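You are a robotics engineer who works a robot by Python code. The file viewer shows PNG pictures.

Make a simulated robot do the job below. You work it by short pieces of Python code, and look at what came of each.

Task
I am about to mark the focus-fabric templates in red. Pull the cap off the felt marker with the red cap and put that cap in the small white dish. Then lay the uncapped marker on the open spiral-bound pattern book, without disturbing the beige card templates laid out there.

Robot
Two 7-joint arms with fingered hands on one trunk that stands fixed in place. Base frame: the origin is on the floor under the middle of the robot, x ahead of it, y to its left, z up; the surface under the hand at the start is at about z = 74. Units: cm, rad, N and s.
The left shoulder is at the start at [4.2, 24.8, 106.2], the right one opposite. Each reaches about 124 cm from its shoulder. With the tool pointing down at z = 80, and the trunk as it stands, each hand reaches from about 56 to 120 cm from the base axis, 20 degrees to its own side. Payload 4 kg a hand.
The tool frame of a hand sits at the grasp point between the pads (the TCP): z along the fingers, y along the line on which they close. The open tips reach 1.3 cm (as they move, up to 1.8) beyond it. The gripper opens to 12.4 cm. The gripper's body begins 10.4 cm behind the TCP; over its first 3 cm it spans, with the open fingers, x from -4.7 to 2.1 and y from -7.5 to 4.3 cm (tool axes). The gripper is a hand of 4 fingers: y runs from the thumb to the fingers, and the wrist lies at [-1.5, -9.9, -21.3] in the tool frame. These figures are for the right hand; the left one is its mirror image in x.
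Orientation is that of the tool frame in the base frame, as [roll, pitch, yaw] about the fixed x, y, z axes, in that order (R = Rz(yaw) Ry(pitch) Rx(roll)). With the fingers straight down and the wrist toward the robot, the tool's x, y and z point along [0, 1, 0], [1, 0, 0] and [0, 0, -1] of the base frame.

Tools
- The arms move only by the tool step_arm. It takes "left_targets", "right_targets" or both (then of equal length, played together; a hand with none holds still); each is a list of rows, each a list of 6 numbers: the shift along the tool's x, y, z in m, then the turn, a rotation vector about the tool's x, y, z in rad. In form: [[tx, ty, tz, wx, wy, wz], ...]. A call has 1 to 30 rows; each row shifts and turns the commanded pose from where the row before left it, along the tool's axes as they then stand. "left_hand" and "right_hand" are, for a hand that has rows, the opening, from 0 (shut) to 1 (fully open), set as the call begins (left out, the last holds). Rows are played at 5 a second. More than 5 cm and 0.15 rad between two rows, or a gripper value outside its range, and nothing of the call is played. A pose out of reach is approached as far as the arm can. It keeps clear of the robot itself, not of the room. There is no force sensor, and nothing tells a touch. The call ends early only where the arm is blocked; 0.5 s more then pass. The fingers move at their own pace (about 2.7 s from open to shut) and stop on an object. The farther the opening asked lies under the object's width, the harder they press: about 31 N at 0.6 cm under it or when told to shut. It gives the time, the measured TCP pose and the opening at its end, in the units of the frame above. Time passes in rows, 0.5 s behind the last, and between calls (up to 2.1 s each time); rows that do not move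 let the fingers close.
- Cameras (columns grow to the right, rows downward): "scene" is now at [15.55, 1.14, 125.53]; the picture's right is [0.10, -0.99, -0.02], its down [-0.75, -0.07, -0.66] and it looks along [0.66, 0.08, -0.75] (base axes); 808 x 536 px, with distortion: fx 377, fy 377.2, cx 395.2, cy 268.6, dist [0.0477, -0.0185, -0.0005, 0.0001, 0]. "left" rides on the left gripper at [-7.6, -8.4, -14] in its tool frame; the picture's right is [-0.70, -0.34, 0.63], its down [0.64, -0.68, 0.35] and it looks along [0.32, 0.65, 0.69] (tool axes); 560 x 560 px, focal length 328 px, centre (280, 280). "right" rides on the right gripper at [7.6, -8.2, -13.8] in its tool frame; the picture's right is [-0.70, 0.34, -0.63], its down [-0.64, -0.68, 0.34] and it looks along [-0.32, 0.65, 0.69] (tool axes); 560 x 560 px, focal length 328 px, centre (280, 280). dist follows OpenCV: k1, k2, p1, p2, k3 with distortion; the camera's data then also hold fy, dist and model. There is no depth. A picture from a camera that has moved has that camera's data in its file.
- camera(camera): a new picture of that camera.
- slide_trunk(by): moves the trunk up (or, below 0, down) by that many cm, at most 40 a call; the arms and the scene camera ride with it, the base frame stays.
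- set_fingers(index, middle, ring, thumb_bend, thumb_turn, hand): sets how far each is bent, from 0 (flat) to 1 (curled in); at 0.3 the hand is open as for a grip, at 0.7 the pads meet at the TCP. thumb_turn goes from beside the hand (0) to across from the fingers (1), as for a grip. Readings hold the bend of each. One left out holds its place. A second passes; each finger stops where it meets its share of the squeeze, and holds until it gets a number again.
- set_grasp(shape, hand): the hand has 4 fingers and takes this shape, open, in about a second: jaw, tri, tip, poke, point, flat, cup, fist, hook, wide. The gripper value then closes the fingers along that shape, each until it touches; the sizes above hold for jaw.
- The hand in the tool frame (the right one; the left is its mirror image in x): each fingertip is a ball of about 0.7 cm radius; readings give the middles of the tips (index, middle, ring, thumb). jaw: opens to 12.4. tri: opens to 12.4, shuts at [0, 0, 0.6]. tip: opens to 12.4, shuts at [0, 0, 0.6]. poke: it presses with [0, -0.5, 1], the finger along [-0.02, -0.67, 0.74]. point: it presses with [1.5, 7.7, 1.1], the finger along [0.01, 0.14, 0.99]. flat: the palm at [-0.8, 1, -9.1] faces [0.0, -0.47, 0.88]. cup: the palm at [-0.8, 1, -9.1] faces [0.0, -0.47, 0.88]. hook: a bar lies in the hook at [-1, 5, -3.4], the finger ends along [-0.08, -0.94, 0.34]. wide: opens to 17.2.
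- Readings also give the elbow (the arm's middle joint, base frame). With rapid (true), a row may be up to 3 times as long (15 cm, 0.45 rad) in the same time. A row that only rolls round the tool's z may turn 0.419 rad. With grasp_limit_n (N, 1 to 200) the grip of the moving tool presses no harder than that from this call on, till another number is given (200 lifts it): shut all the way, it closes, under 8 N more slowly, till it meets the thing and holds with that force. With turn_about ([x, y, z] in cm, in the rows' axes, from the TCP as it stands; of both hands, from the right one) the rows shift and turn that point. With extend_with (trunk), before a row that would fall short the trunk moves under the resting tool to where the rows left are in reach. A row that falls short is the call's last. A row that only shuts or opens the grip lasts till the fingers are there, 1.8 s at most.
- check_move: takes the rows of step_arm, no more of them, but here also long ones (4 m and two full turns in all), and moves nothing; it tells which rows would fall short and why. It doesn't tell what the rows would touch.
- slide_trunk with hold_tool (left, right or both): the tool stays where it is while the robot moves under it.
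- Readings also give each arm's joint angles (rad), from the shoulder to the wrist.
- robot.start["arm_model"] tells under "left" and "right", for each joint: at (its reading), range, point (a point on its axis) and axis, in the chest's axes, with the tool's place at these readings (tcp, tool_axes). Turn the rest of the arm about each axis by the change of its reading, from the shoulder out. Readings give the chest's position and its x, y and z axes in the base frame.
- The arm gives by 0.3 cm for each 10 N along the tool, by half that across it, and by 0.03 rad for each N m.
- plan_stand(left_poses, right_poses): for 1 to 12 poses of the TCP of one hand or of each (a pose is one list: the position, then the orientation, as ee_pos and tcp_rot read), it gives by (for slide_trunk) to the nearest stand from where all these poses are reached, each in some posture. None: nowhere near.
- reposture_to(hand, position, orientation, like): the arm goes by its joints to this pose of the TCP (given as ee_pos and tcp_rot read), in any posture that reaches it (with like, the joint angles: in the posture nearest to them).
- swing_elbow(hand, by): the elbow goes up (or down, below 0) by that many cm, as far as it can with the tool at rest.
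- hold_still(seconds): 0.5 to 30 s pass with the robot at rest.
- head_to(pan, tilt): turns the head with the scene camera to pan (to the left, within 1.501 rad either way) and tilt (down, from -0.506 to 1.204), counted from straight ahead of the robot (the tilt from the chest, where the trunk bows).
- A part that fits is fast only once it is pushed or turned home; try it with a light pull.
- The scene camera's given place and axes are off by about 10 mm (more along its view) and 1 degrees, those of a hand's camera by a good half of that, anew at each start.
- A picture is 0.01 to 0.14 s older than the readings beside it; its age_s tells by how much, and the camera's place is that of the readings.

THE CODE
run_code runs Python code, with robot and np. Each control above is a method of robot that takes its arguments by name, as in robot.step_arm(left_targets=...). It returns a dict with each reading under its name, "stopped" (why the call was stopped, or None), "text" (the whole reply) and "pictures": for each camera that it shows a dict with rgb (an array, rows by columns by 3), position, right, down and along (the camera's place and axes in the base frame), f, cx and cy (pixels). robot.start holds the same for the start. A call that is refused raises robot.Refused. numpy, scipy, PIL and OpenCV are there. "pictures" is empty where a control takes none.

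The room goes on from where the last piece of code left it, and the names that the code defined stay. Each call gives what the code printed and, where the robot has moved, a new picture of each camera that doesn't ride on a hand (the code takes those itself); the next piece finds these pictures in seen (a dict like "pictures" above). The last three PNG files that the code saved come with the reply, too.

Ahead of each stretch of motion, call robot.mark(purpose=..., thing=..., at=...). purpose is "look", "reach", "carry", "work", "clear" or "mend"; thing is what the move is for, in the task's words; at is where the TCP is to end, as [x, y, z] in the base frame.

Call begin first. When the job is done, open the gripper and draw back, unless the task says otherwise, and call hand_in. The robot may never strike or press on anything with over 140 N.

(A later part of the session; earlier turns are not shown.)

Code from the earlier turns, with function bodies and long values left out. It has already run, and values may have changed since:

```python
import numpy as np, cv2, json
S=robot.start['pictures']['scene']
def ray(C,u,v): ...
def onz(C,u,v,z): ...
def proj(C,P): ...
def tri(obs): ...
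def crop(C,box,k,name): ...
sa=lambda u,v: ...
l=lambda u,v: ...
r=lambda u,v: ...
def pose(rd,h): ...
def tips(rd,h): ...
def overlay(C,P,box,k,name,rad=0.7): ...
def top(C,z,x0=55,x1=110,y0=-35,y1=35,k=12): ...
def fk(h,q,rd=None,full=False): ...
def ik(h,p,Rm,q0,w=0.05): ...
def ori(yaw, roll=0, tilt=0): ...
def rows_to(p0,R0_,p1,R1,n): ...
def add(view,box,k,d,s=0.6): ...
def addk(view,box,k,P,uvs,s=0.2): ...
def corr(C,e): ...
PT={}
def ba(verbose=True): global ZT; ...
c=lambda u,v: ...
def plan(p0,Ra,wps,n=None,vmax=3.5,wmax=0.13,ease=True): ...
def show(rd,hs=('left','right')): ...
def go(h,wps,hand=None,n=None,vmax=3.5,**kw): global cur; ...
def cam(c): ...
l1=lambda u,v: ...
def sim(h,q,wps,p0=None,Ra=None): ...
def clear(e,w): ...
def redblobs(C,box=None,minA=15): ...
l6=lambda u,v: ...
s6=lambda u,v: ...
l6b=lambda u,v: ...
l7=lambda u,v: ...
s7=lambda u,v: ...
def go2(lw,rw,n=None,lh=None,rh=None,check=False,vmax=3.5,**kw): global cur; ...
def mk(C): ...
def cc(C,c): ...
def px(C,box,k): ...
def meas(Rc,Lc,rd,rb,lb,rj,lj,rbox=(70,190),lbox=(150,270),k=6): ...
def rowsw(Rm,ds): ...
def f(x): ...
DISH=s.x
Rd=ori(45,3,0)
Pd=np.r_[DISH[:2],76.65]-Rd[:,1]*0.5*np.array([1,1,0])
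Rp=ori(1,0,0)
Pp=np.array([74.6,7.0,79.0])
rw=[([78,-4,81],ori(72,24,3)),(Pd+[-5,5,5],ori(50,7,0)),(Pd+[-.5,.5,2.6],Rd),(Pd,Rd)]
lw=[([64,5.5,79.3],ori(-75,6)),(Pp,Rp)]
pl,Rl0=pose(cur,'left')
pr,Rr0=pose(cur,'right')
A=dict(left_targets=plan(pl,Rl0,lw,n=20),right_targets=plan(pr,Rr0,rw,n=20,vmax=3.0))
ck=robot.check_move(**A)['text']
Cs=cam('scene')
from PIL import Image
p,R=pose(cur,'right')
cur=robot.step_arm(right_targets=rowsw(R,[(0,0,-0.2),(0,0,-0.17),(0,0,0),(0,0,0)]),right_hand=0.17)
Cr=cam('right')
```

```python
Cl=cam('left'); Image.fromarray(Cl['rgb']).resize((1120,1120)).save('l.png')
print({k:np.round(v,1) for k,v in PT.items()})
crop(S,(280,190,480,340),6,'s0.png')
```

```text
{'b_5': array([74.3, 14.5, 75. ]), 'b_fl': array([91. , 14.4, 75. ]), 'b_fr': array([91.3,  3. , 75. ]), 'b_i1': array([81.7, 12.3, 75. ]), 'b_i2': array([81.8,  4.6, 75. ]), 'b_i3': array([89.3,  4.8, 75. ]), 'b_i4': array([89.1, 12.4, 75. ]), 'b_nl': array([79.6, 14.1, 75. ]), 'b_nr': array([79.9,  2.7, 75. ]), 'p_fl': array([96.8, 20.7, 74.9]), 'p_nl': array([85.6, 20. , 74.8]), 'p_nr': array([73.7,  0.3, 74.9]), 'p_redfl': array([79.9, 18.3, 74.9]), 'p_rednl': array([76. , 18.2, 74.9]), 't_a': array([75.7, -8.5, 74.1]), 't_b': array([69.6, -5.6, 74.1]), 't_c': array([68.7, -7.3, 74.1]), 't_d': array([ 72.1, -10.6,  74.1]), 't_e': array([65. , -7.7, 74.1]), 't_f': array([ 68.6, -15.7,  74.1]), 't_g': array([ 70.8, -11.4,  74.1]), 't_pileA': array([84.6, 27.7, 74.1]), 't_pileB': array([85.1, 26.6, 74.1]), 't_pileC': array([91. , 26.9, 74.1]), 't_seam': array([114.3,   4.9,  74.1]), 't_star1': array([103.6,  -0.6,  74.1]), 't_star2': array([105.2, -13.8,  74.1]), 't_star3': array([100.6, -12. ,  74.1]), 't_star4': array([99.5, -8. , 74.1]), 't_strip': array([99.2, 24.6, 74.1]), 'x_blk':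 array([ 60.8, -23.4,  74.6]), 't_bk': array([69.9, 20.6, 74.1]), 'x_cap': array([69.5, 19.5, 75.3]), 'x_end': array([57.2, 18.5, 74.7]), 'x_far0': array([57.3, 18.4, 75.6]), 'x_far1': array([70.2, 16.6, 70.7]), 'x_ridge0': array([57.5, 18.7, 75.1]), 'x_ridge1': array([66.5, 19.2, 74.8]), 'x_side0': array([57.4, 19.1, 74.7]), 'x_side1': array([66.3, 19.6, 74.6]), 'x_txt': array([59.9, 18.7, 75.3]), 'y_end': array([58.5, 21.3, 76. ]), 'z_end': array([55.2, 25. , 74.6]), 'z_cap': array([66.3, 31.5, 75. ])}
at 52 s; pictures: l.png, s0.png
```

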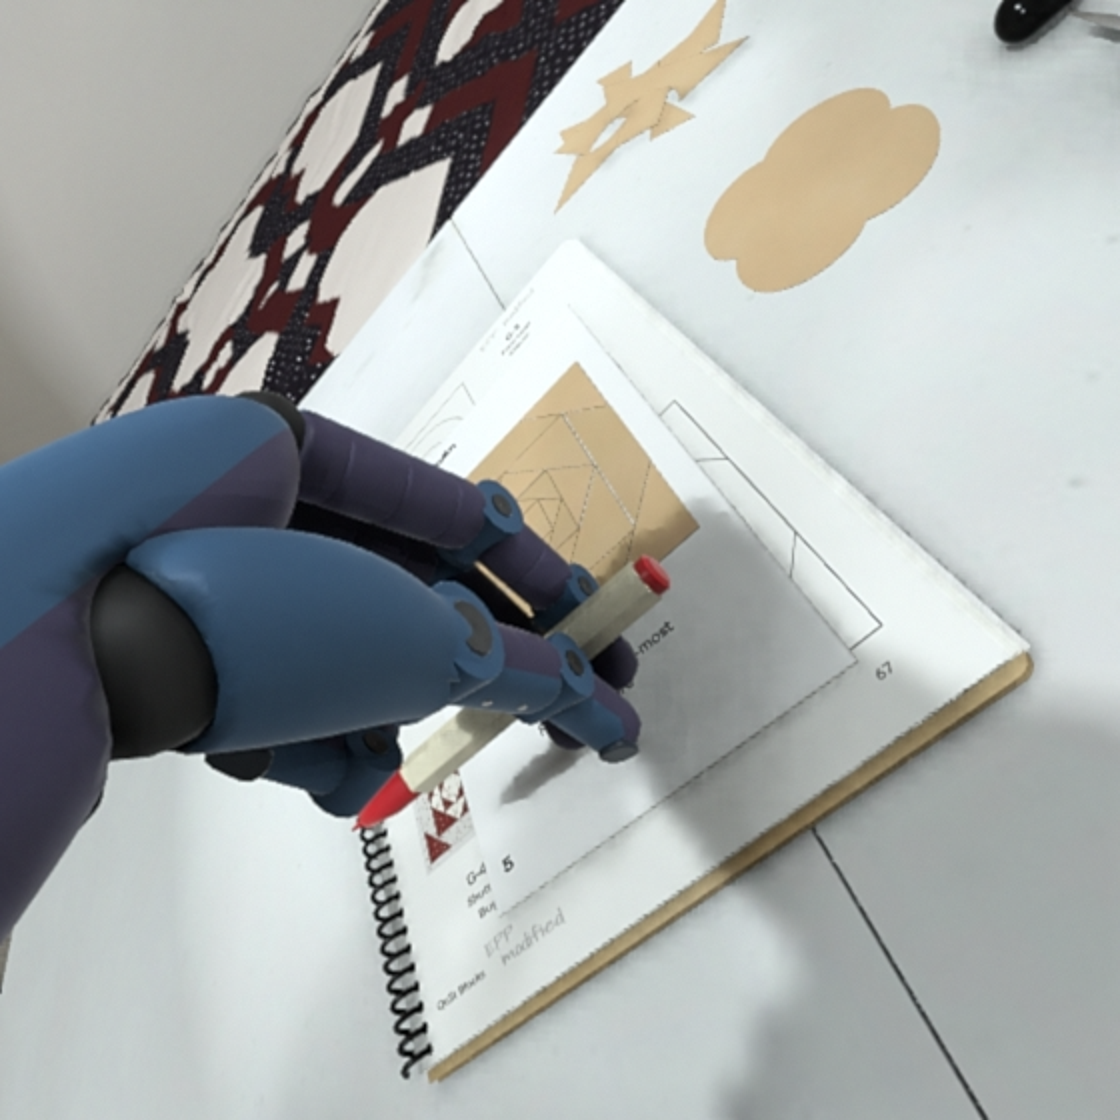

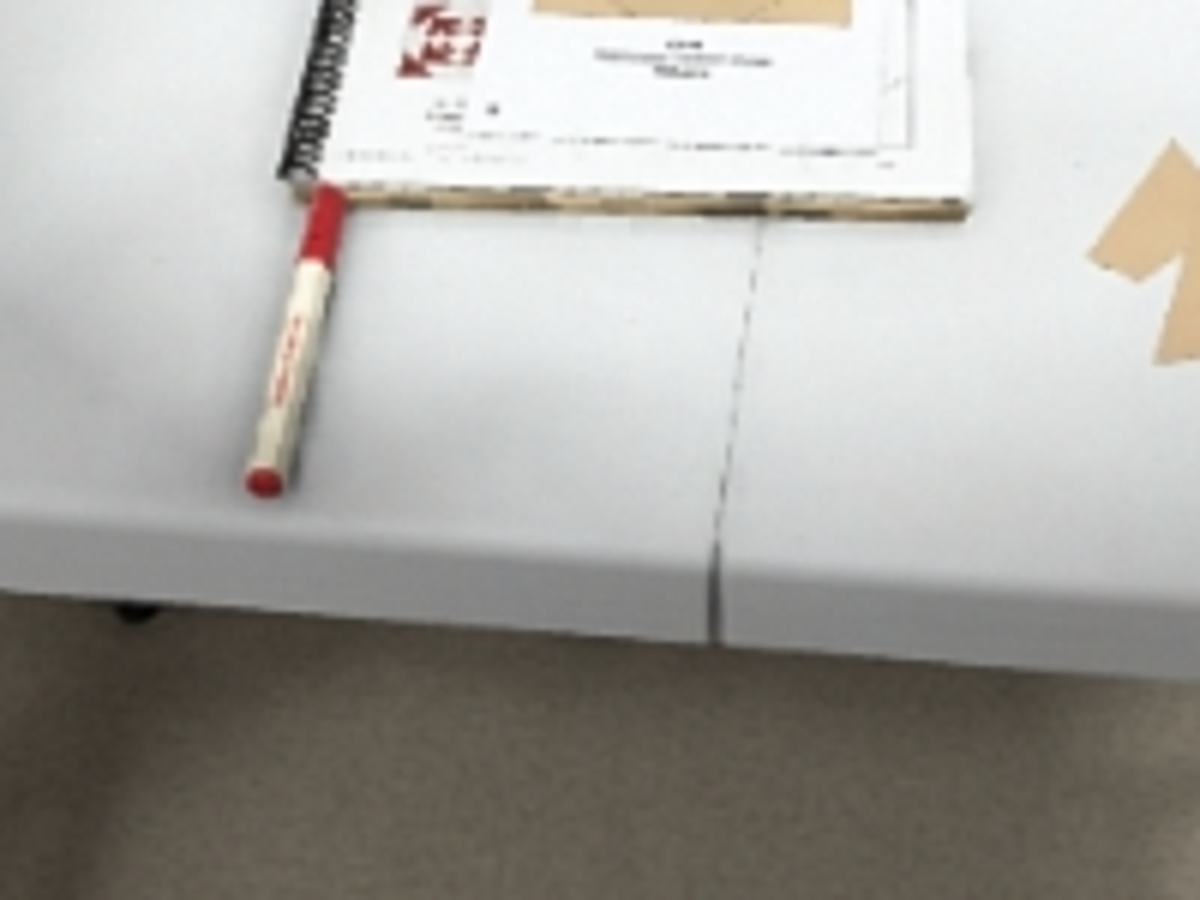

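```python
q=cur['right_joint angles']
rw=[([101.2,-26.8,82],ori(45,3,0)),([97,-26,88],ori(42,2,0)),([86,-24,92],ori(35,0,0))]
print(fk('right',q)[0])
for o in sim('right',q,rw): print(np.round(o[0],2),np.round(o[1],1),np.round(o[2],1),round(o[3],2),clear(o[1],o[2]))
lw=[([74.65,7.03,76.55],ori(1,0,0))]
for o in sim('left',cur['left_joint angles'],lw): print(np.round(o[0],2),np.round(o[1],1),np.round(o[2],1),round(o[3],2),clear(o[1],o[2]))
go2(lw,rw,n=9,check=True)
```

```text
[101.04 -26.74  77.28]
[ 1.22  0.45 -0.88  0.88  1.34 -1.09 -0.6 ] [ 47.4 -45.1  99.3] [ 94.5 -35.6 102.8] 0.0 (np.float64(25.6), np.float64(15.6))
[ 1.22  0.55 -0.9   1.13  1.28 -1.15 -0.36] [ 45.4 -49.7 100.1] [ 90.1 -34.2 109. ] 0.0 (np.float64(27.2), np.float64(18.5))
[ 1.16  0.71 -0.91  1.55  1.16 -1.24  0.05] [ 40.4 -56.6  99.7] [ 78.7 -30.9 113.3] 0.0 (np.float64(28.7), np.float64(21.9))
[ 0.67  0.31 -0.65  1.83  0.21 -1.61  0.7 ] [33.4 38.4 77. ] [64.7  8.4 97.9] 0.0 (np.float64(14.0), np.float64(51.0))
9 every row is in reach
left fingertips at the last pose, as now bent (base frame): [[75.7, 6.1, 76.1], [75.0, 7.9, 76.3], [74.0, 9.4, 84.6], [74.4, 7.0, 75.9]]
right fingertips at the last pose, as now bent (base frame): [[87.0, -22.2, 91.6], [87.9, -23.8, 91.7], [86.6, -26.5, 99.2], [84.5, -25.1, 91.4]]
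at 52 s; pictures: scene
```

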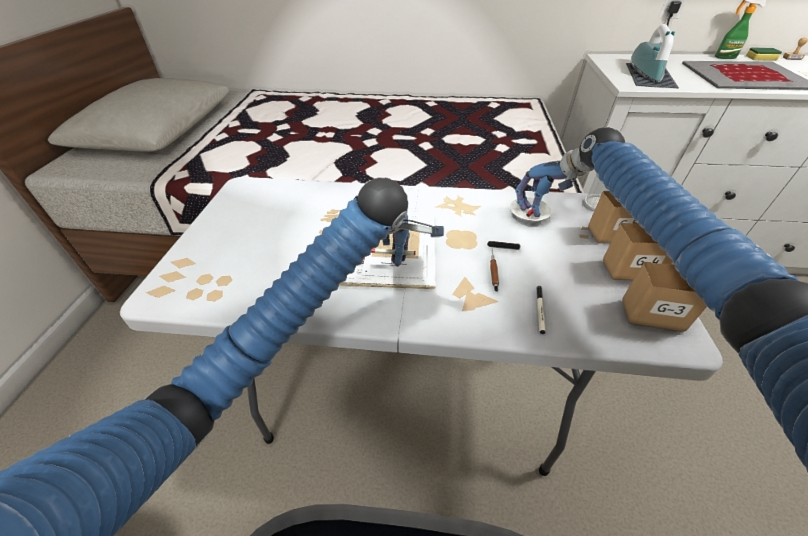

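```python
robot.mark(purpose='carry',thing='uncapped marker',at=[74.65,7.03,76.55])
go2(lw,[([101.2,-26.8,81],ori(45,3,0)),([99.5,-26.5,86],ori(44,3,0))],n=5)
Cl=cam('left'); Image.fromarray(Cl['rgb']).resize((1120,1120)).save('l.png')
Cr=cam('right'); Image.fromarray(Cr['rgb']).resize((1120,1120)).save('r.png')
```

```text
t 54.0 stopped None
left [74.66, 7.13, 76.54] [-3.139, 0.0, 1.586] gap 0.0 tips [[-0.84, 0.99, 0.41], [0.88, 0.33, 0.3], [2.38, -0.63, -8.0], [-0.02, -0.28, 0.66]] bend [0.68, 0.71, 1.0, 0.73, 1.0] q [0.665, 0.311, -0.651, 1.836, 0.213, -1.614, 0.703] elbow [33.34, 38.43, 77.09]
right [99.46, -26.4, 86.07] [3.083, 0.002, 2.342] gap 2.25 tips [[0.7, 1.73, 0.49], [-0.81, 1.82, 0.44], [-2.37, -0.95, -6.65], [0.0, -1.73, 0.67]] bend [0.63, 0.64, 0.95, 0.63, 1.0] q [1.223, 0.511, -0.887, 1.021, 1.321, -1.119, -0.482] elbow [46.35, -47.88, 100.33]
at 54 s; pictures: scene, l.png, r.png
```

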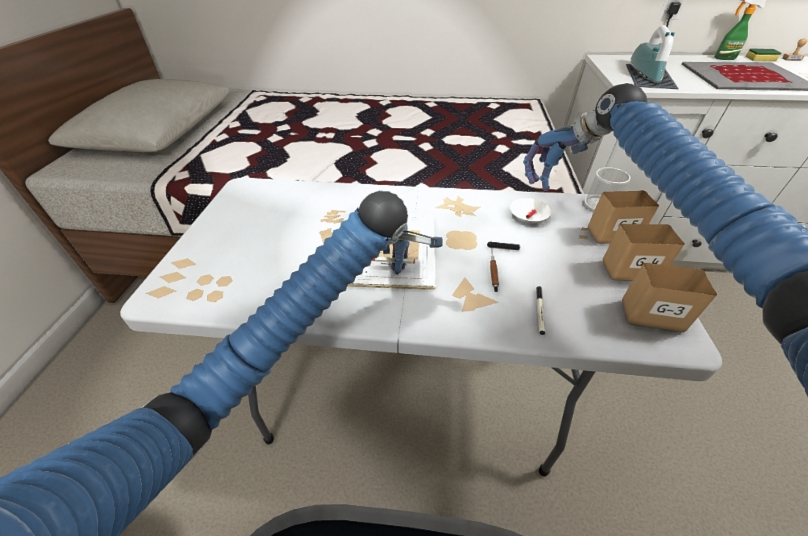

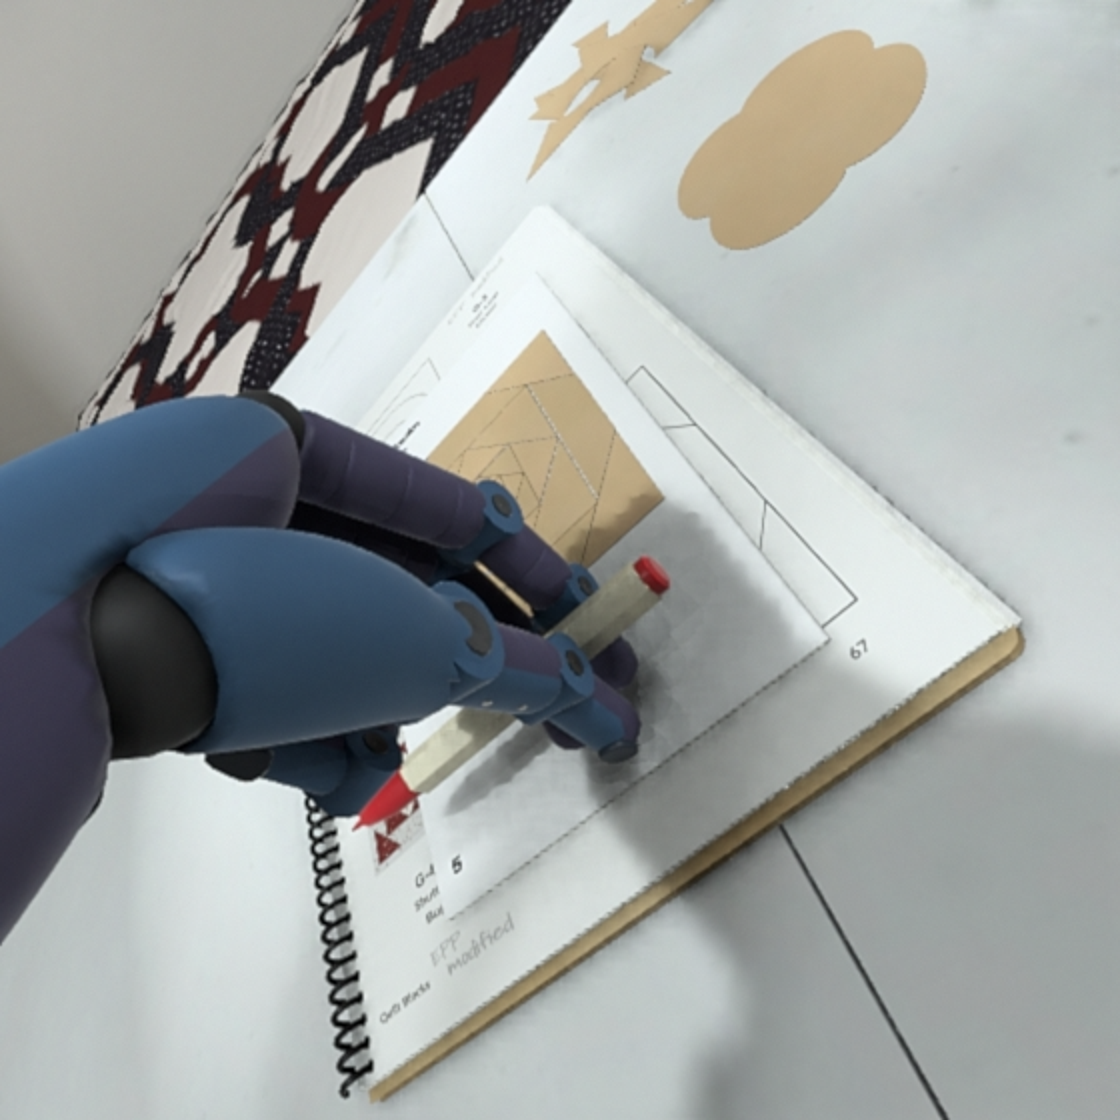

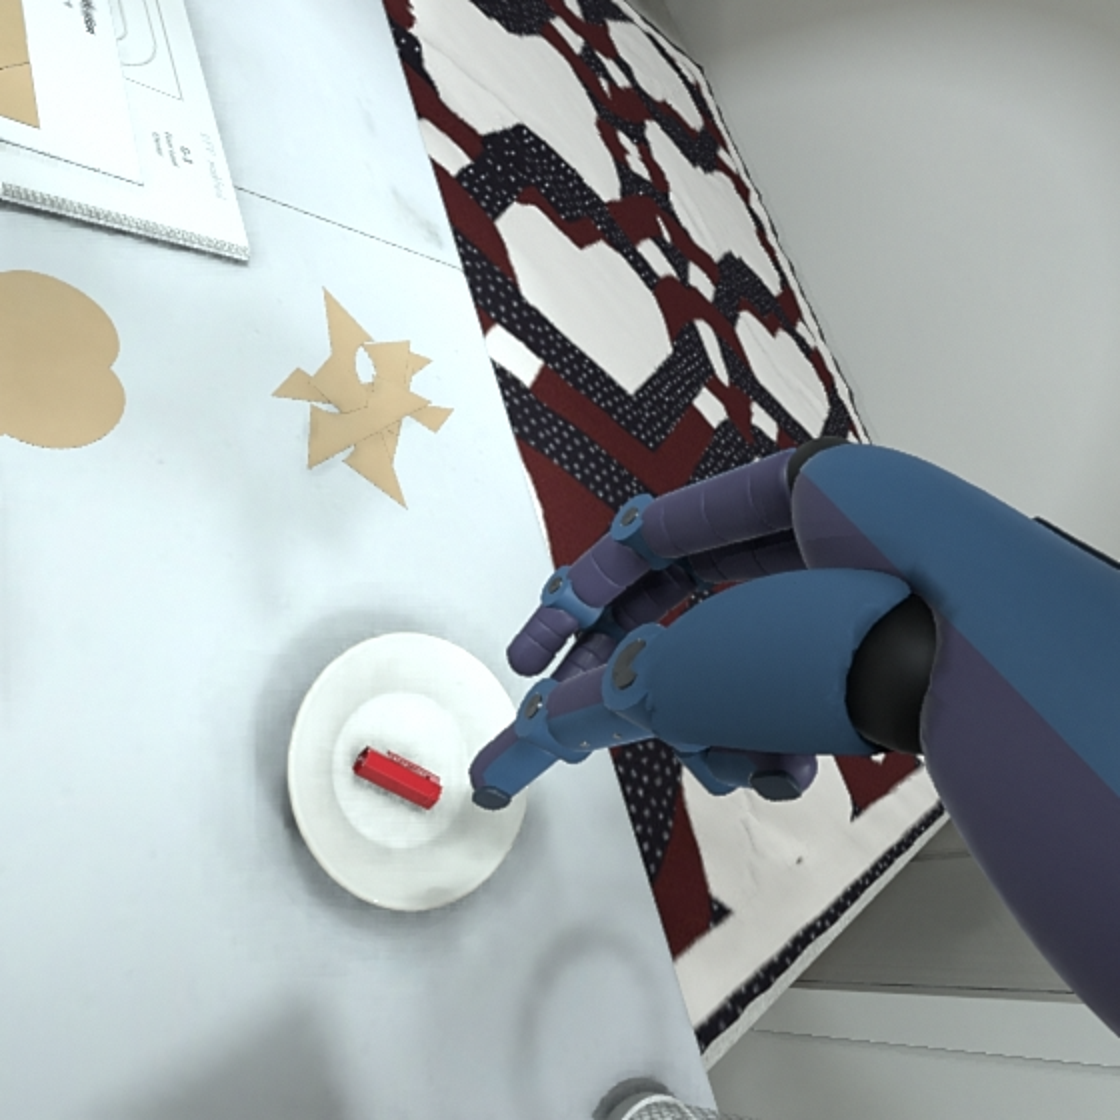

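```python
robot.mark(purpose='carry',thing='uncapped marker',at=[74.66,7.13,76.5])
cur=robot.step_arm(left_targets=[[0.0]*6]*3,left_hand=0.17)
show(cur,['left'])
Cl=cam('left'); Image.fromarray(Cl['rgb']).resize((1120,1120)).save('l.png')
```

```text
t 55.7 stopped None
left [74.66, 7.1, 76.57] [-3.139, 0.0, 1.586] gap 2.18 tips [[-0.86, 1.74, 0.47], [0.88, 1.87, 0.48], [2.4, -1.1, -6.67], [-0.02, -1.8, 0.69]] bend [0.63, 0.63, 0.95, 0.63, 1.0] q [0.665, 0.309, -0.651, 1.838, 0.213, -1.614, 0.703] elbow [33.13, 38.51, 77.18]
at 56 s; pictures: scene, l.png
```

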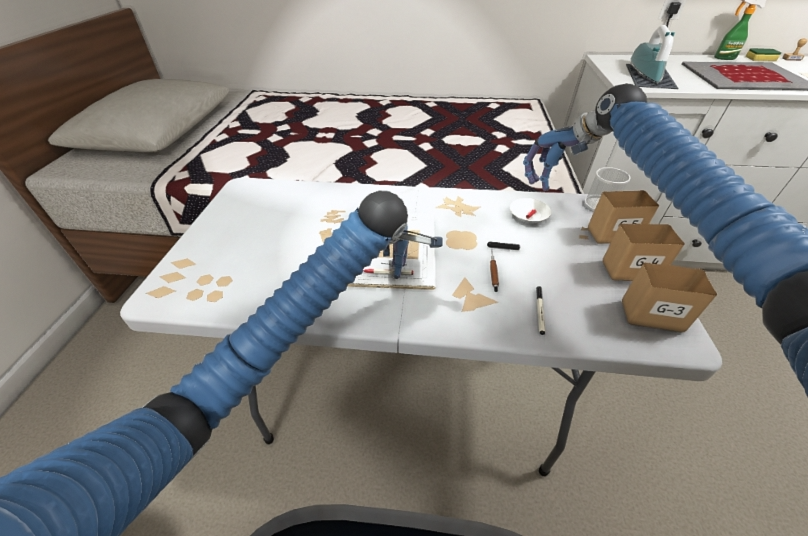

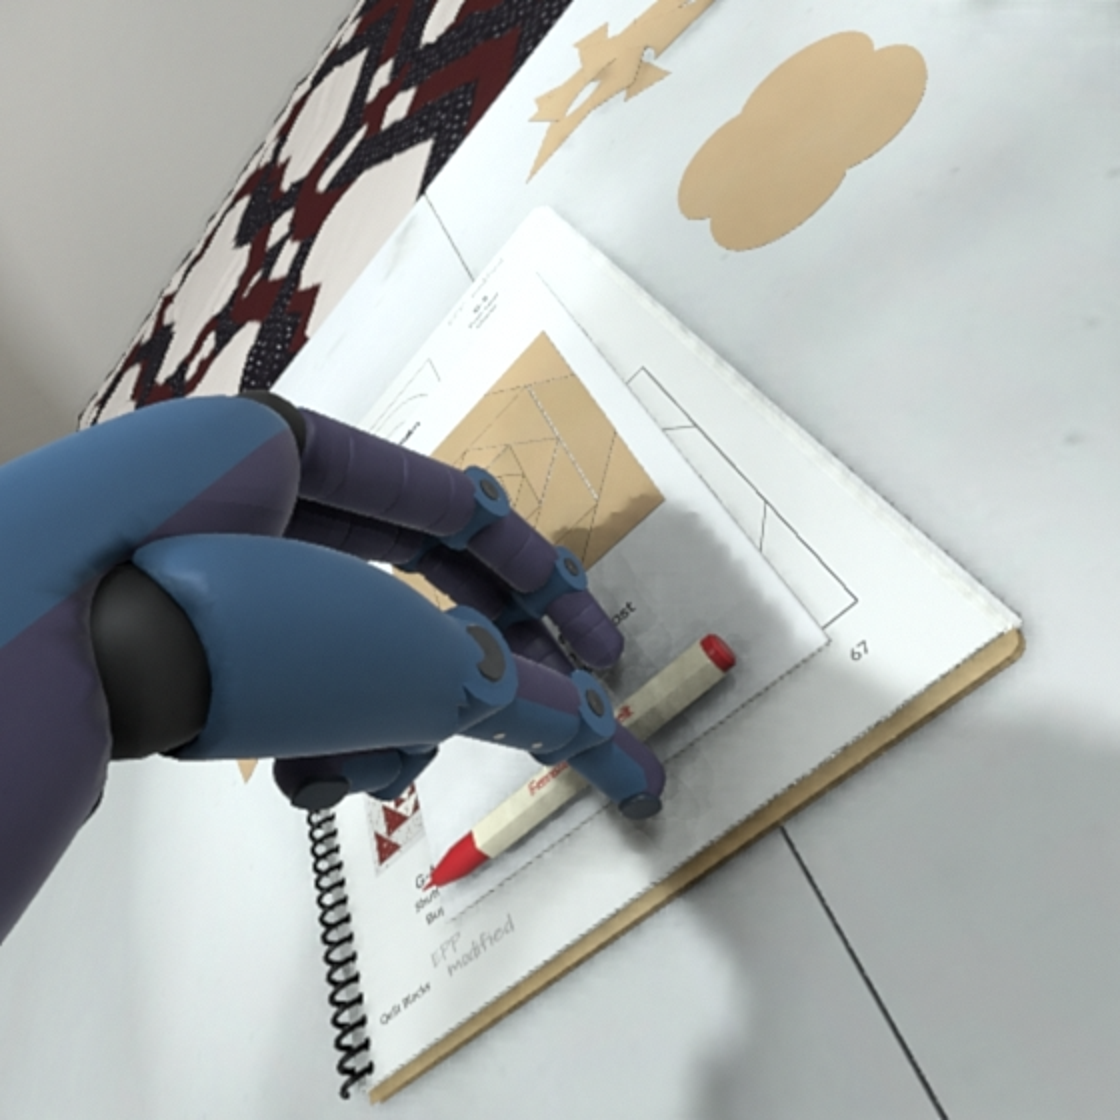

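```python
lw=[([74.5,7.1,81],ori(1,0,0)),([72.5,11,87.5],ori(1,0,0)),([65,26,93],ori(0,0,0))]
rw=[([86,-25,92],ori(35,0,0))]
for o in sim('left',cur['left_joint angles'],lw): print(np.round(o[0],2),np.round(o[1],1),np.round(o[2],1),round(o[3],2),clear(o[1],o[2]))
A=dict(left_targets=plan(*pose(cur,'left'),lw,n=12),right_targets=plan(*pose(cur,'right'),rw,n=12))
t=robot.check_move(**A)['text']; print(t)
if 'every row is in reach' in t:
    robot.mark(purpose='clear',thing='uncapped marker',at=[65,26,93])
    go2(lw,rw,n=12,lh=1.0,rh=1.0)
    Cs=cam('scene'); crop(Cs,(290,170,590,350),5,'s.png')
    Cl=cam('left'); Image.fromarray(Cl['rgb']).resize((1120,1120)).save('l.png')
    Cr=cam('right'); Image.fromarray(Cr['rgb']).resize((1120,1120)).save('r.png')
```

```text
[ 0.71  0.3  -0.63  1.86  0.24 -1.68  0.7 ] [35.1 38.1 78.5] [ 64.6   8.4 102.3] 0.0 (np.float64(15.5), np.float64(52.4))
[ 0.74  0.35 -0.57  1.96  0.31 -1.79  0.67] [36.  40.6 80.3] [ 62.6  12.3 108.8] 0.0 (np.float64(17.7), np.float64(58.4))
[ 0.64  0.57 -0.32  2.18  0.54 -1.86  0.59] [29.5 51.8 81.6] [ 55.1  27.5 114.3] 0.0 (np.float64(24.2), np.float64(75.1))
every row is in reach
left fingertips at the last pose, as now bent (base frame): [[66.6, 25.0, 92.5], [66.6, 26.8, 92.5], [63.6, 28.2, 99.7], [63.0, 25.8, 92.2]]
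right fingertips at the last pose, as now bent (base frame): [[87.0, -23.5, 91.6], [88.1, -24.8, 91.7], [86.6, -27.6, 98.8], [84.6, -26.1, 91.4]]
t 59.3 stopped None
left [64.7, 25.85, 92.91] [3.138, 0.002, 1.576] gap 11.66 tips [[-0.81, 6.86, 0.43], [0.75, 6.94, 0.46], [2.45, -0.98, -6.72], [-0.03, -6.82, 0.22]] bend [0.3, 0.3, 0.95, 0.23, 0.98] q [0.632, 0.562, -0.312, 2.197, 0.527, -1.878, 0.588] elbow [29.25, 51.41, 81.08]
right [86.14, -25.03, 92.13] [-3.141, 0.004, 2.185] gap 11.59 tips [[0.96, 7.01, 0.53], [-0.88, 6.84, 0.53], [-2.37, -0.95, -6.65], [0.03, -6.85, 0.15]] bend [0.3, 0.3, 0.95, 0.15, 0.98] q [1.161, 0.726, -0.904, 1.557, 1.173, -1.237, 0.038] elbow [39.55, -57.24, 100.41]
at 61 s; pictures: scene, s.png, l.png, r.png
```

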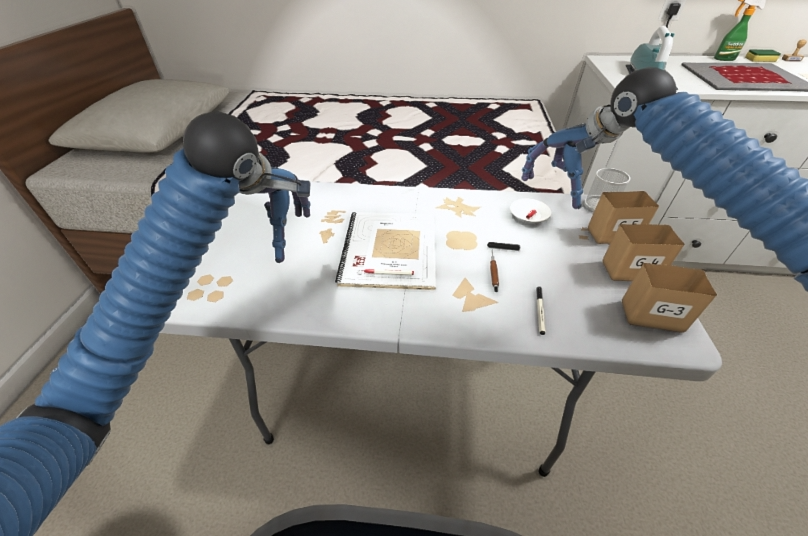

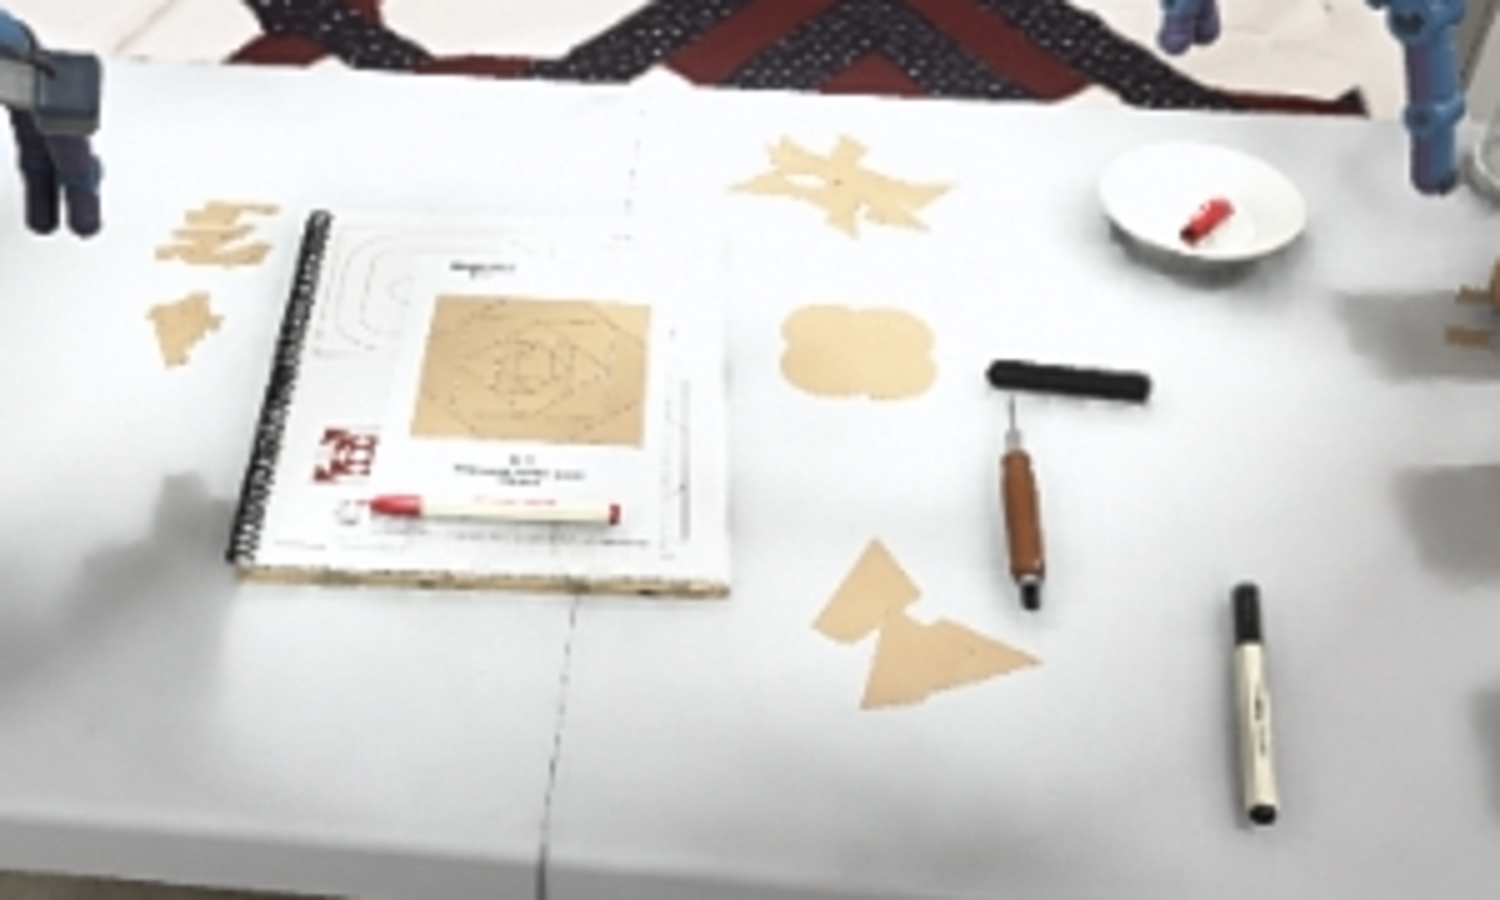

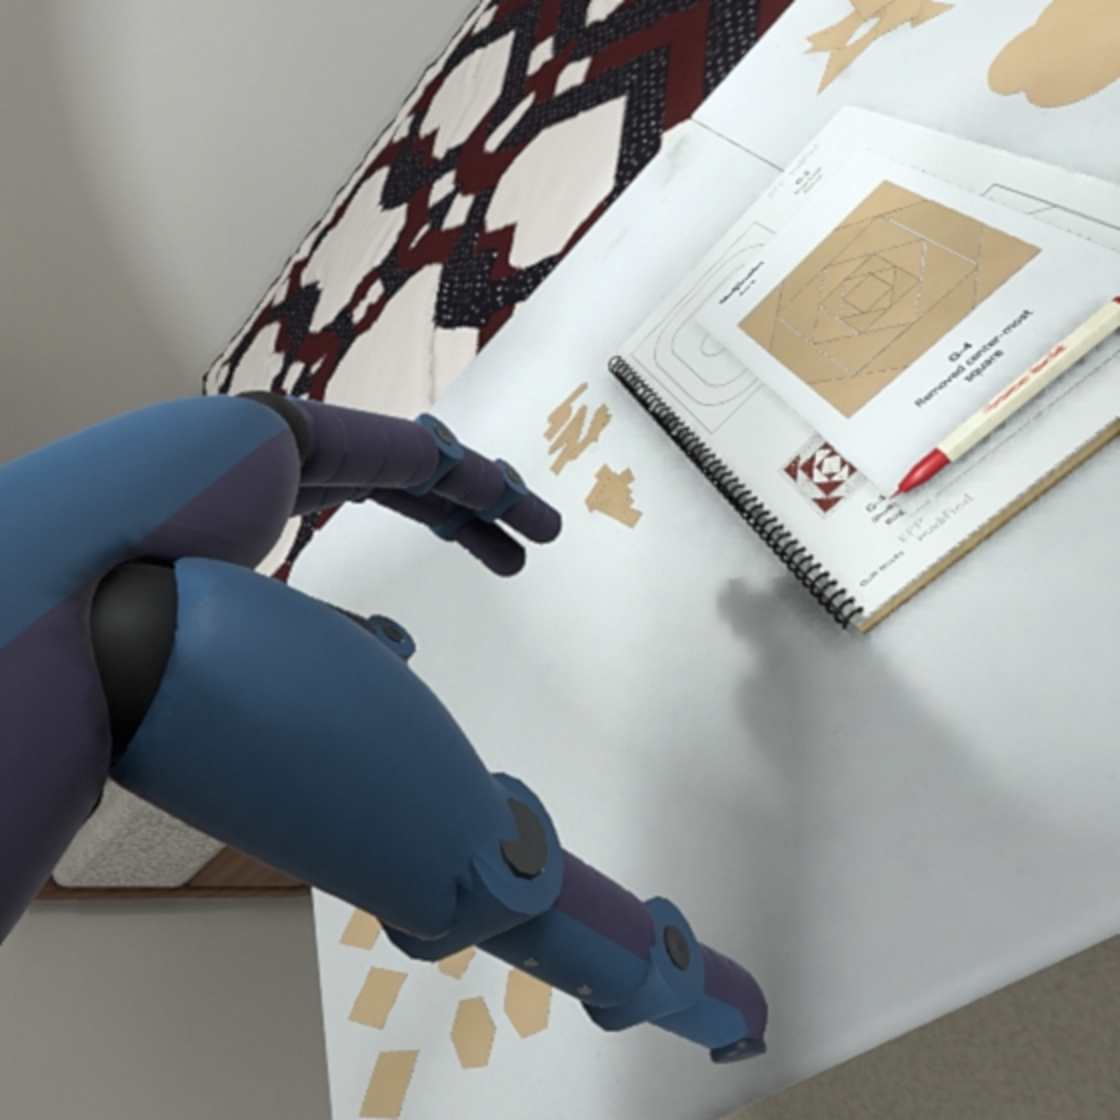

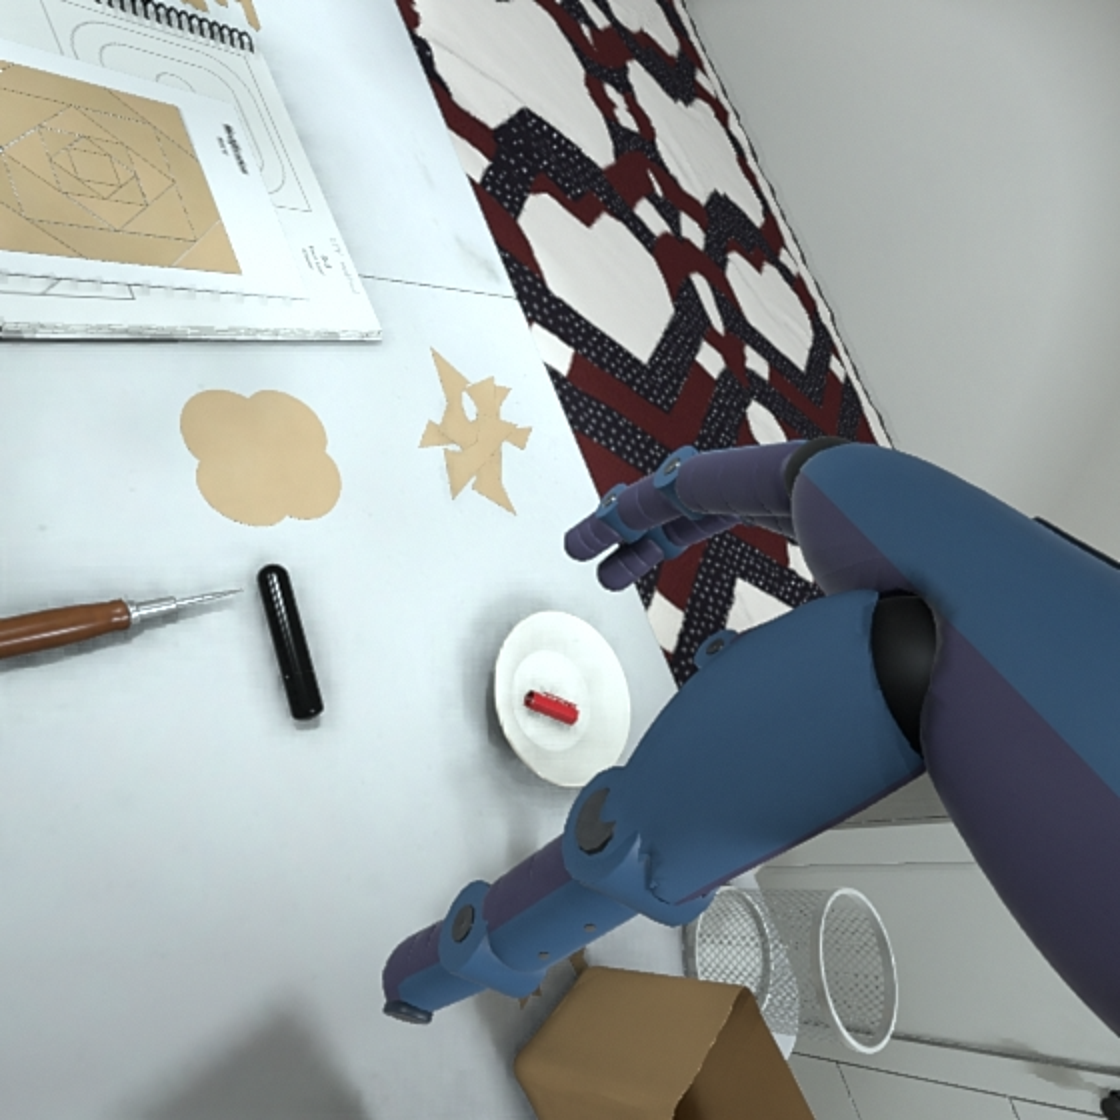

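```python
def top(C,z=74.5):
    xs=np.arange(118,52,-0.1); ys=np.arange(62,-62,-0.1)
    X,Y=np.meshgrid(xs,ys,indexing='ij'); P=np.stack([X,Y,np.full_like(X,z)],-1).reshape(-1,3)
    uv=proj(C,P).T.reshape(*X.shape,2).astype(np.float32)
    return cv2.remap(C['rgb'],uv[...,0],uv[...,1],cv2.INTER_CUBIC)
a=top(cc(S,'scene')); b=top(cc(Cs,'scene'))
Image.fromarray(np.vstack([a,b])).save('cmp.png')
```

```text
at 61 s; pictures: cmp.png
```

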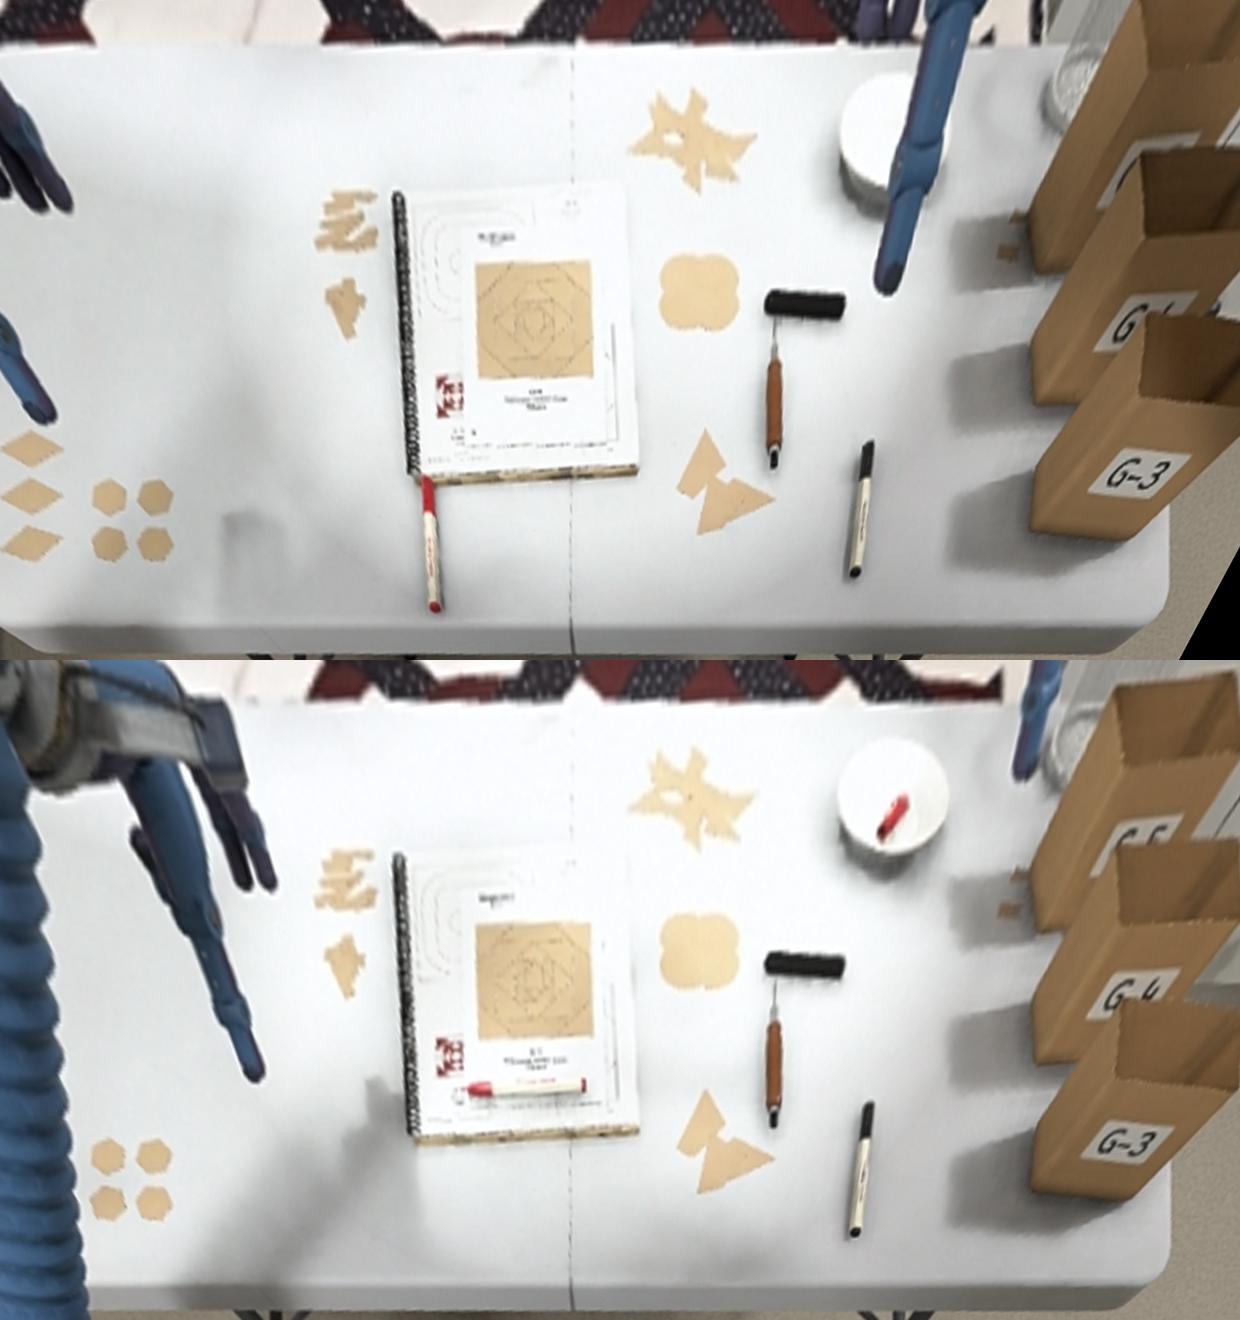

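Request:
hand_in()

```text
Handed in.
```

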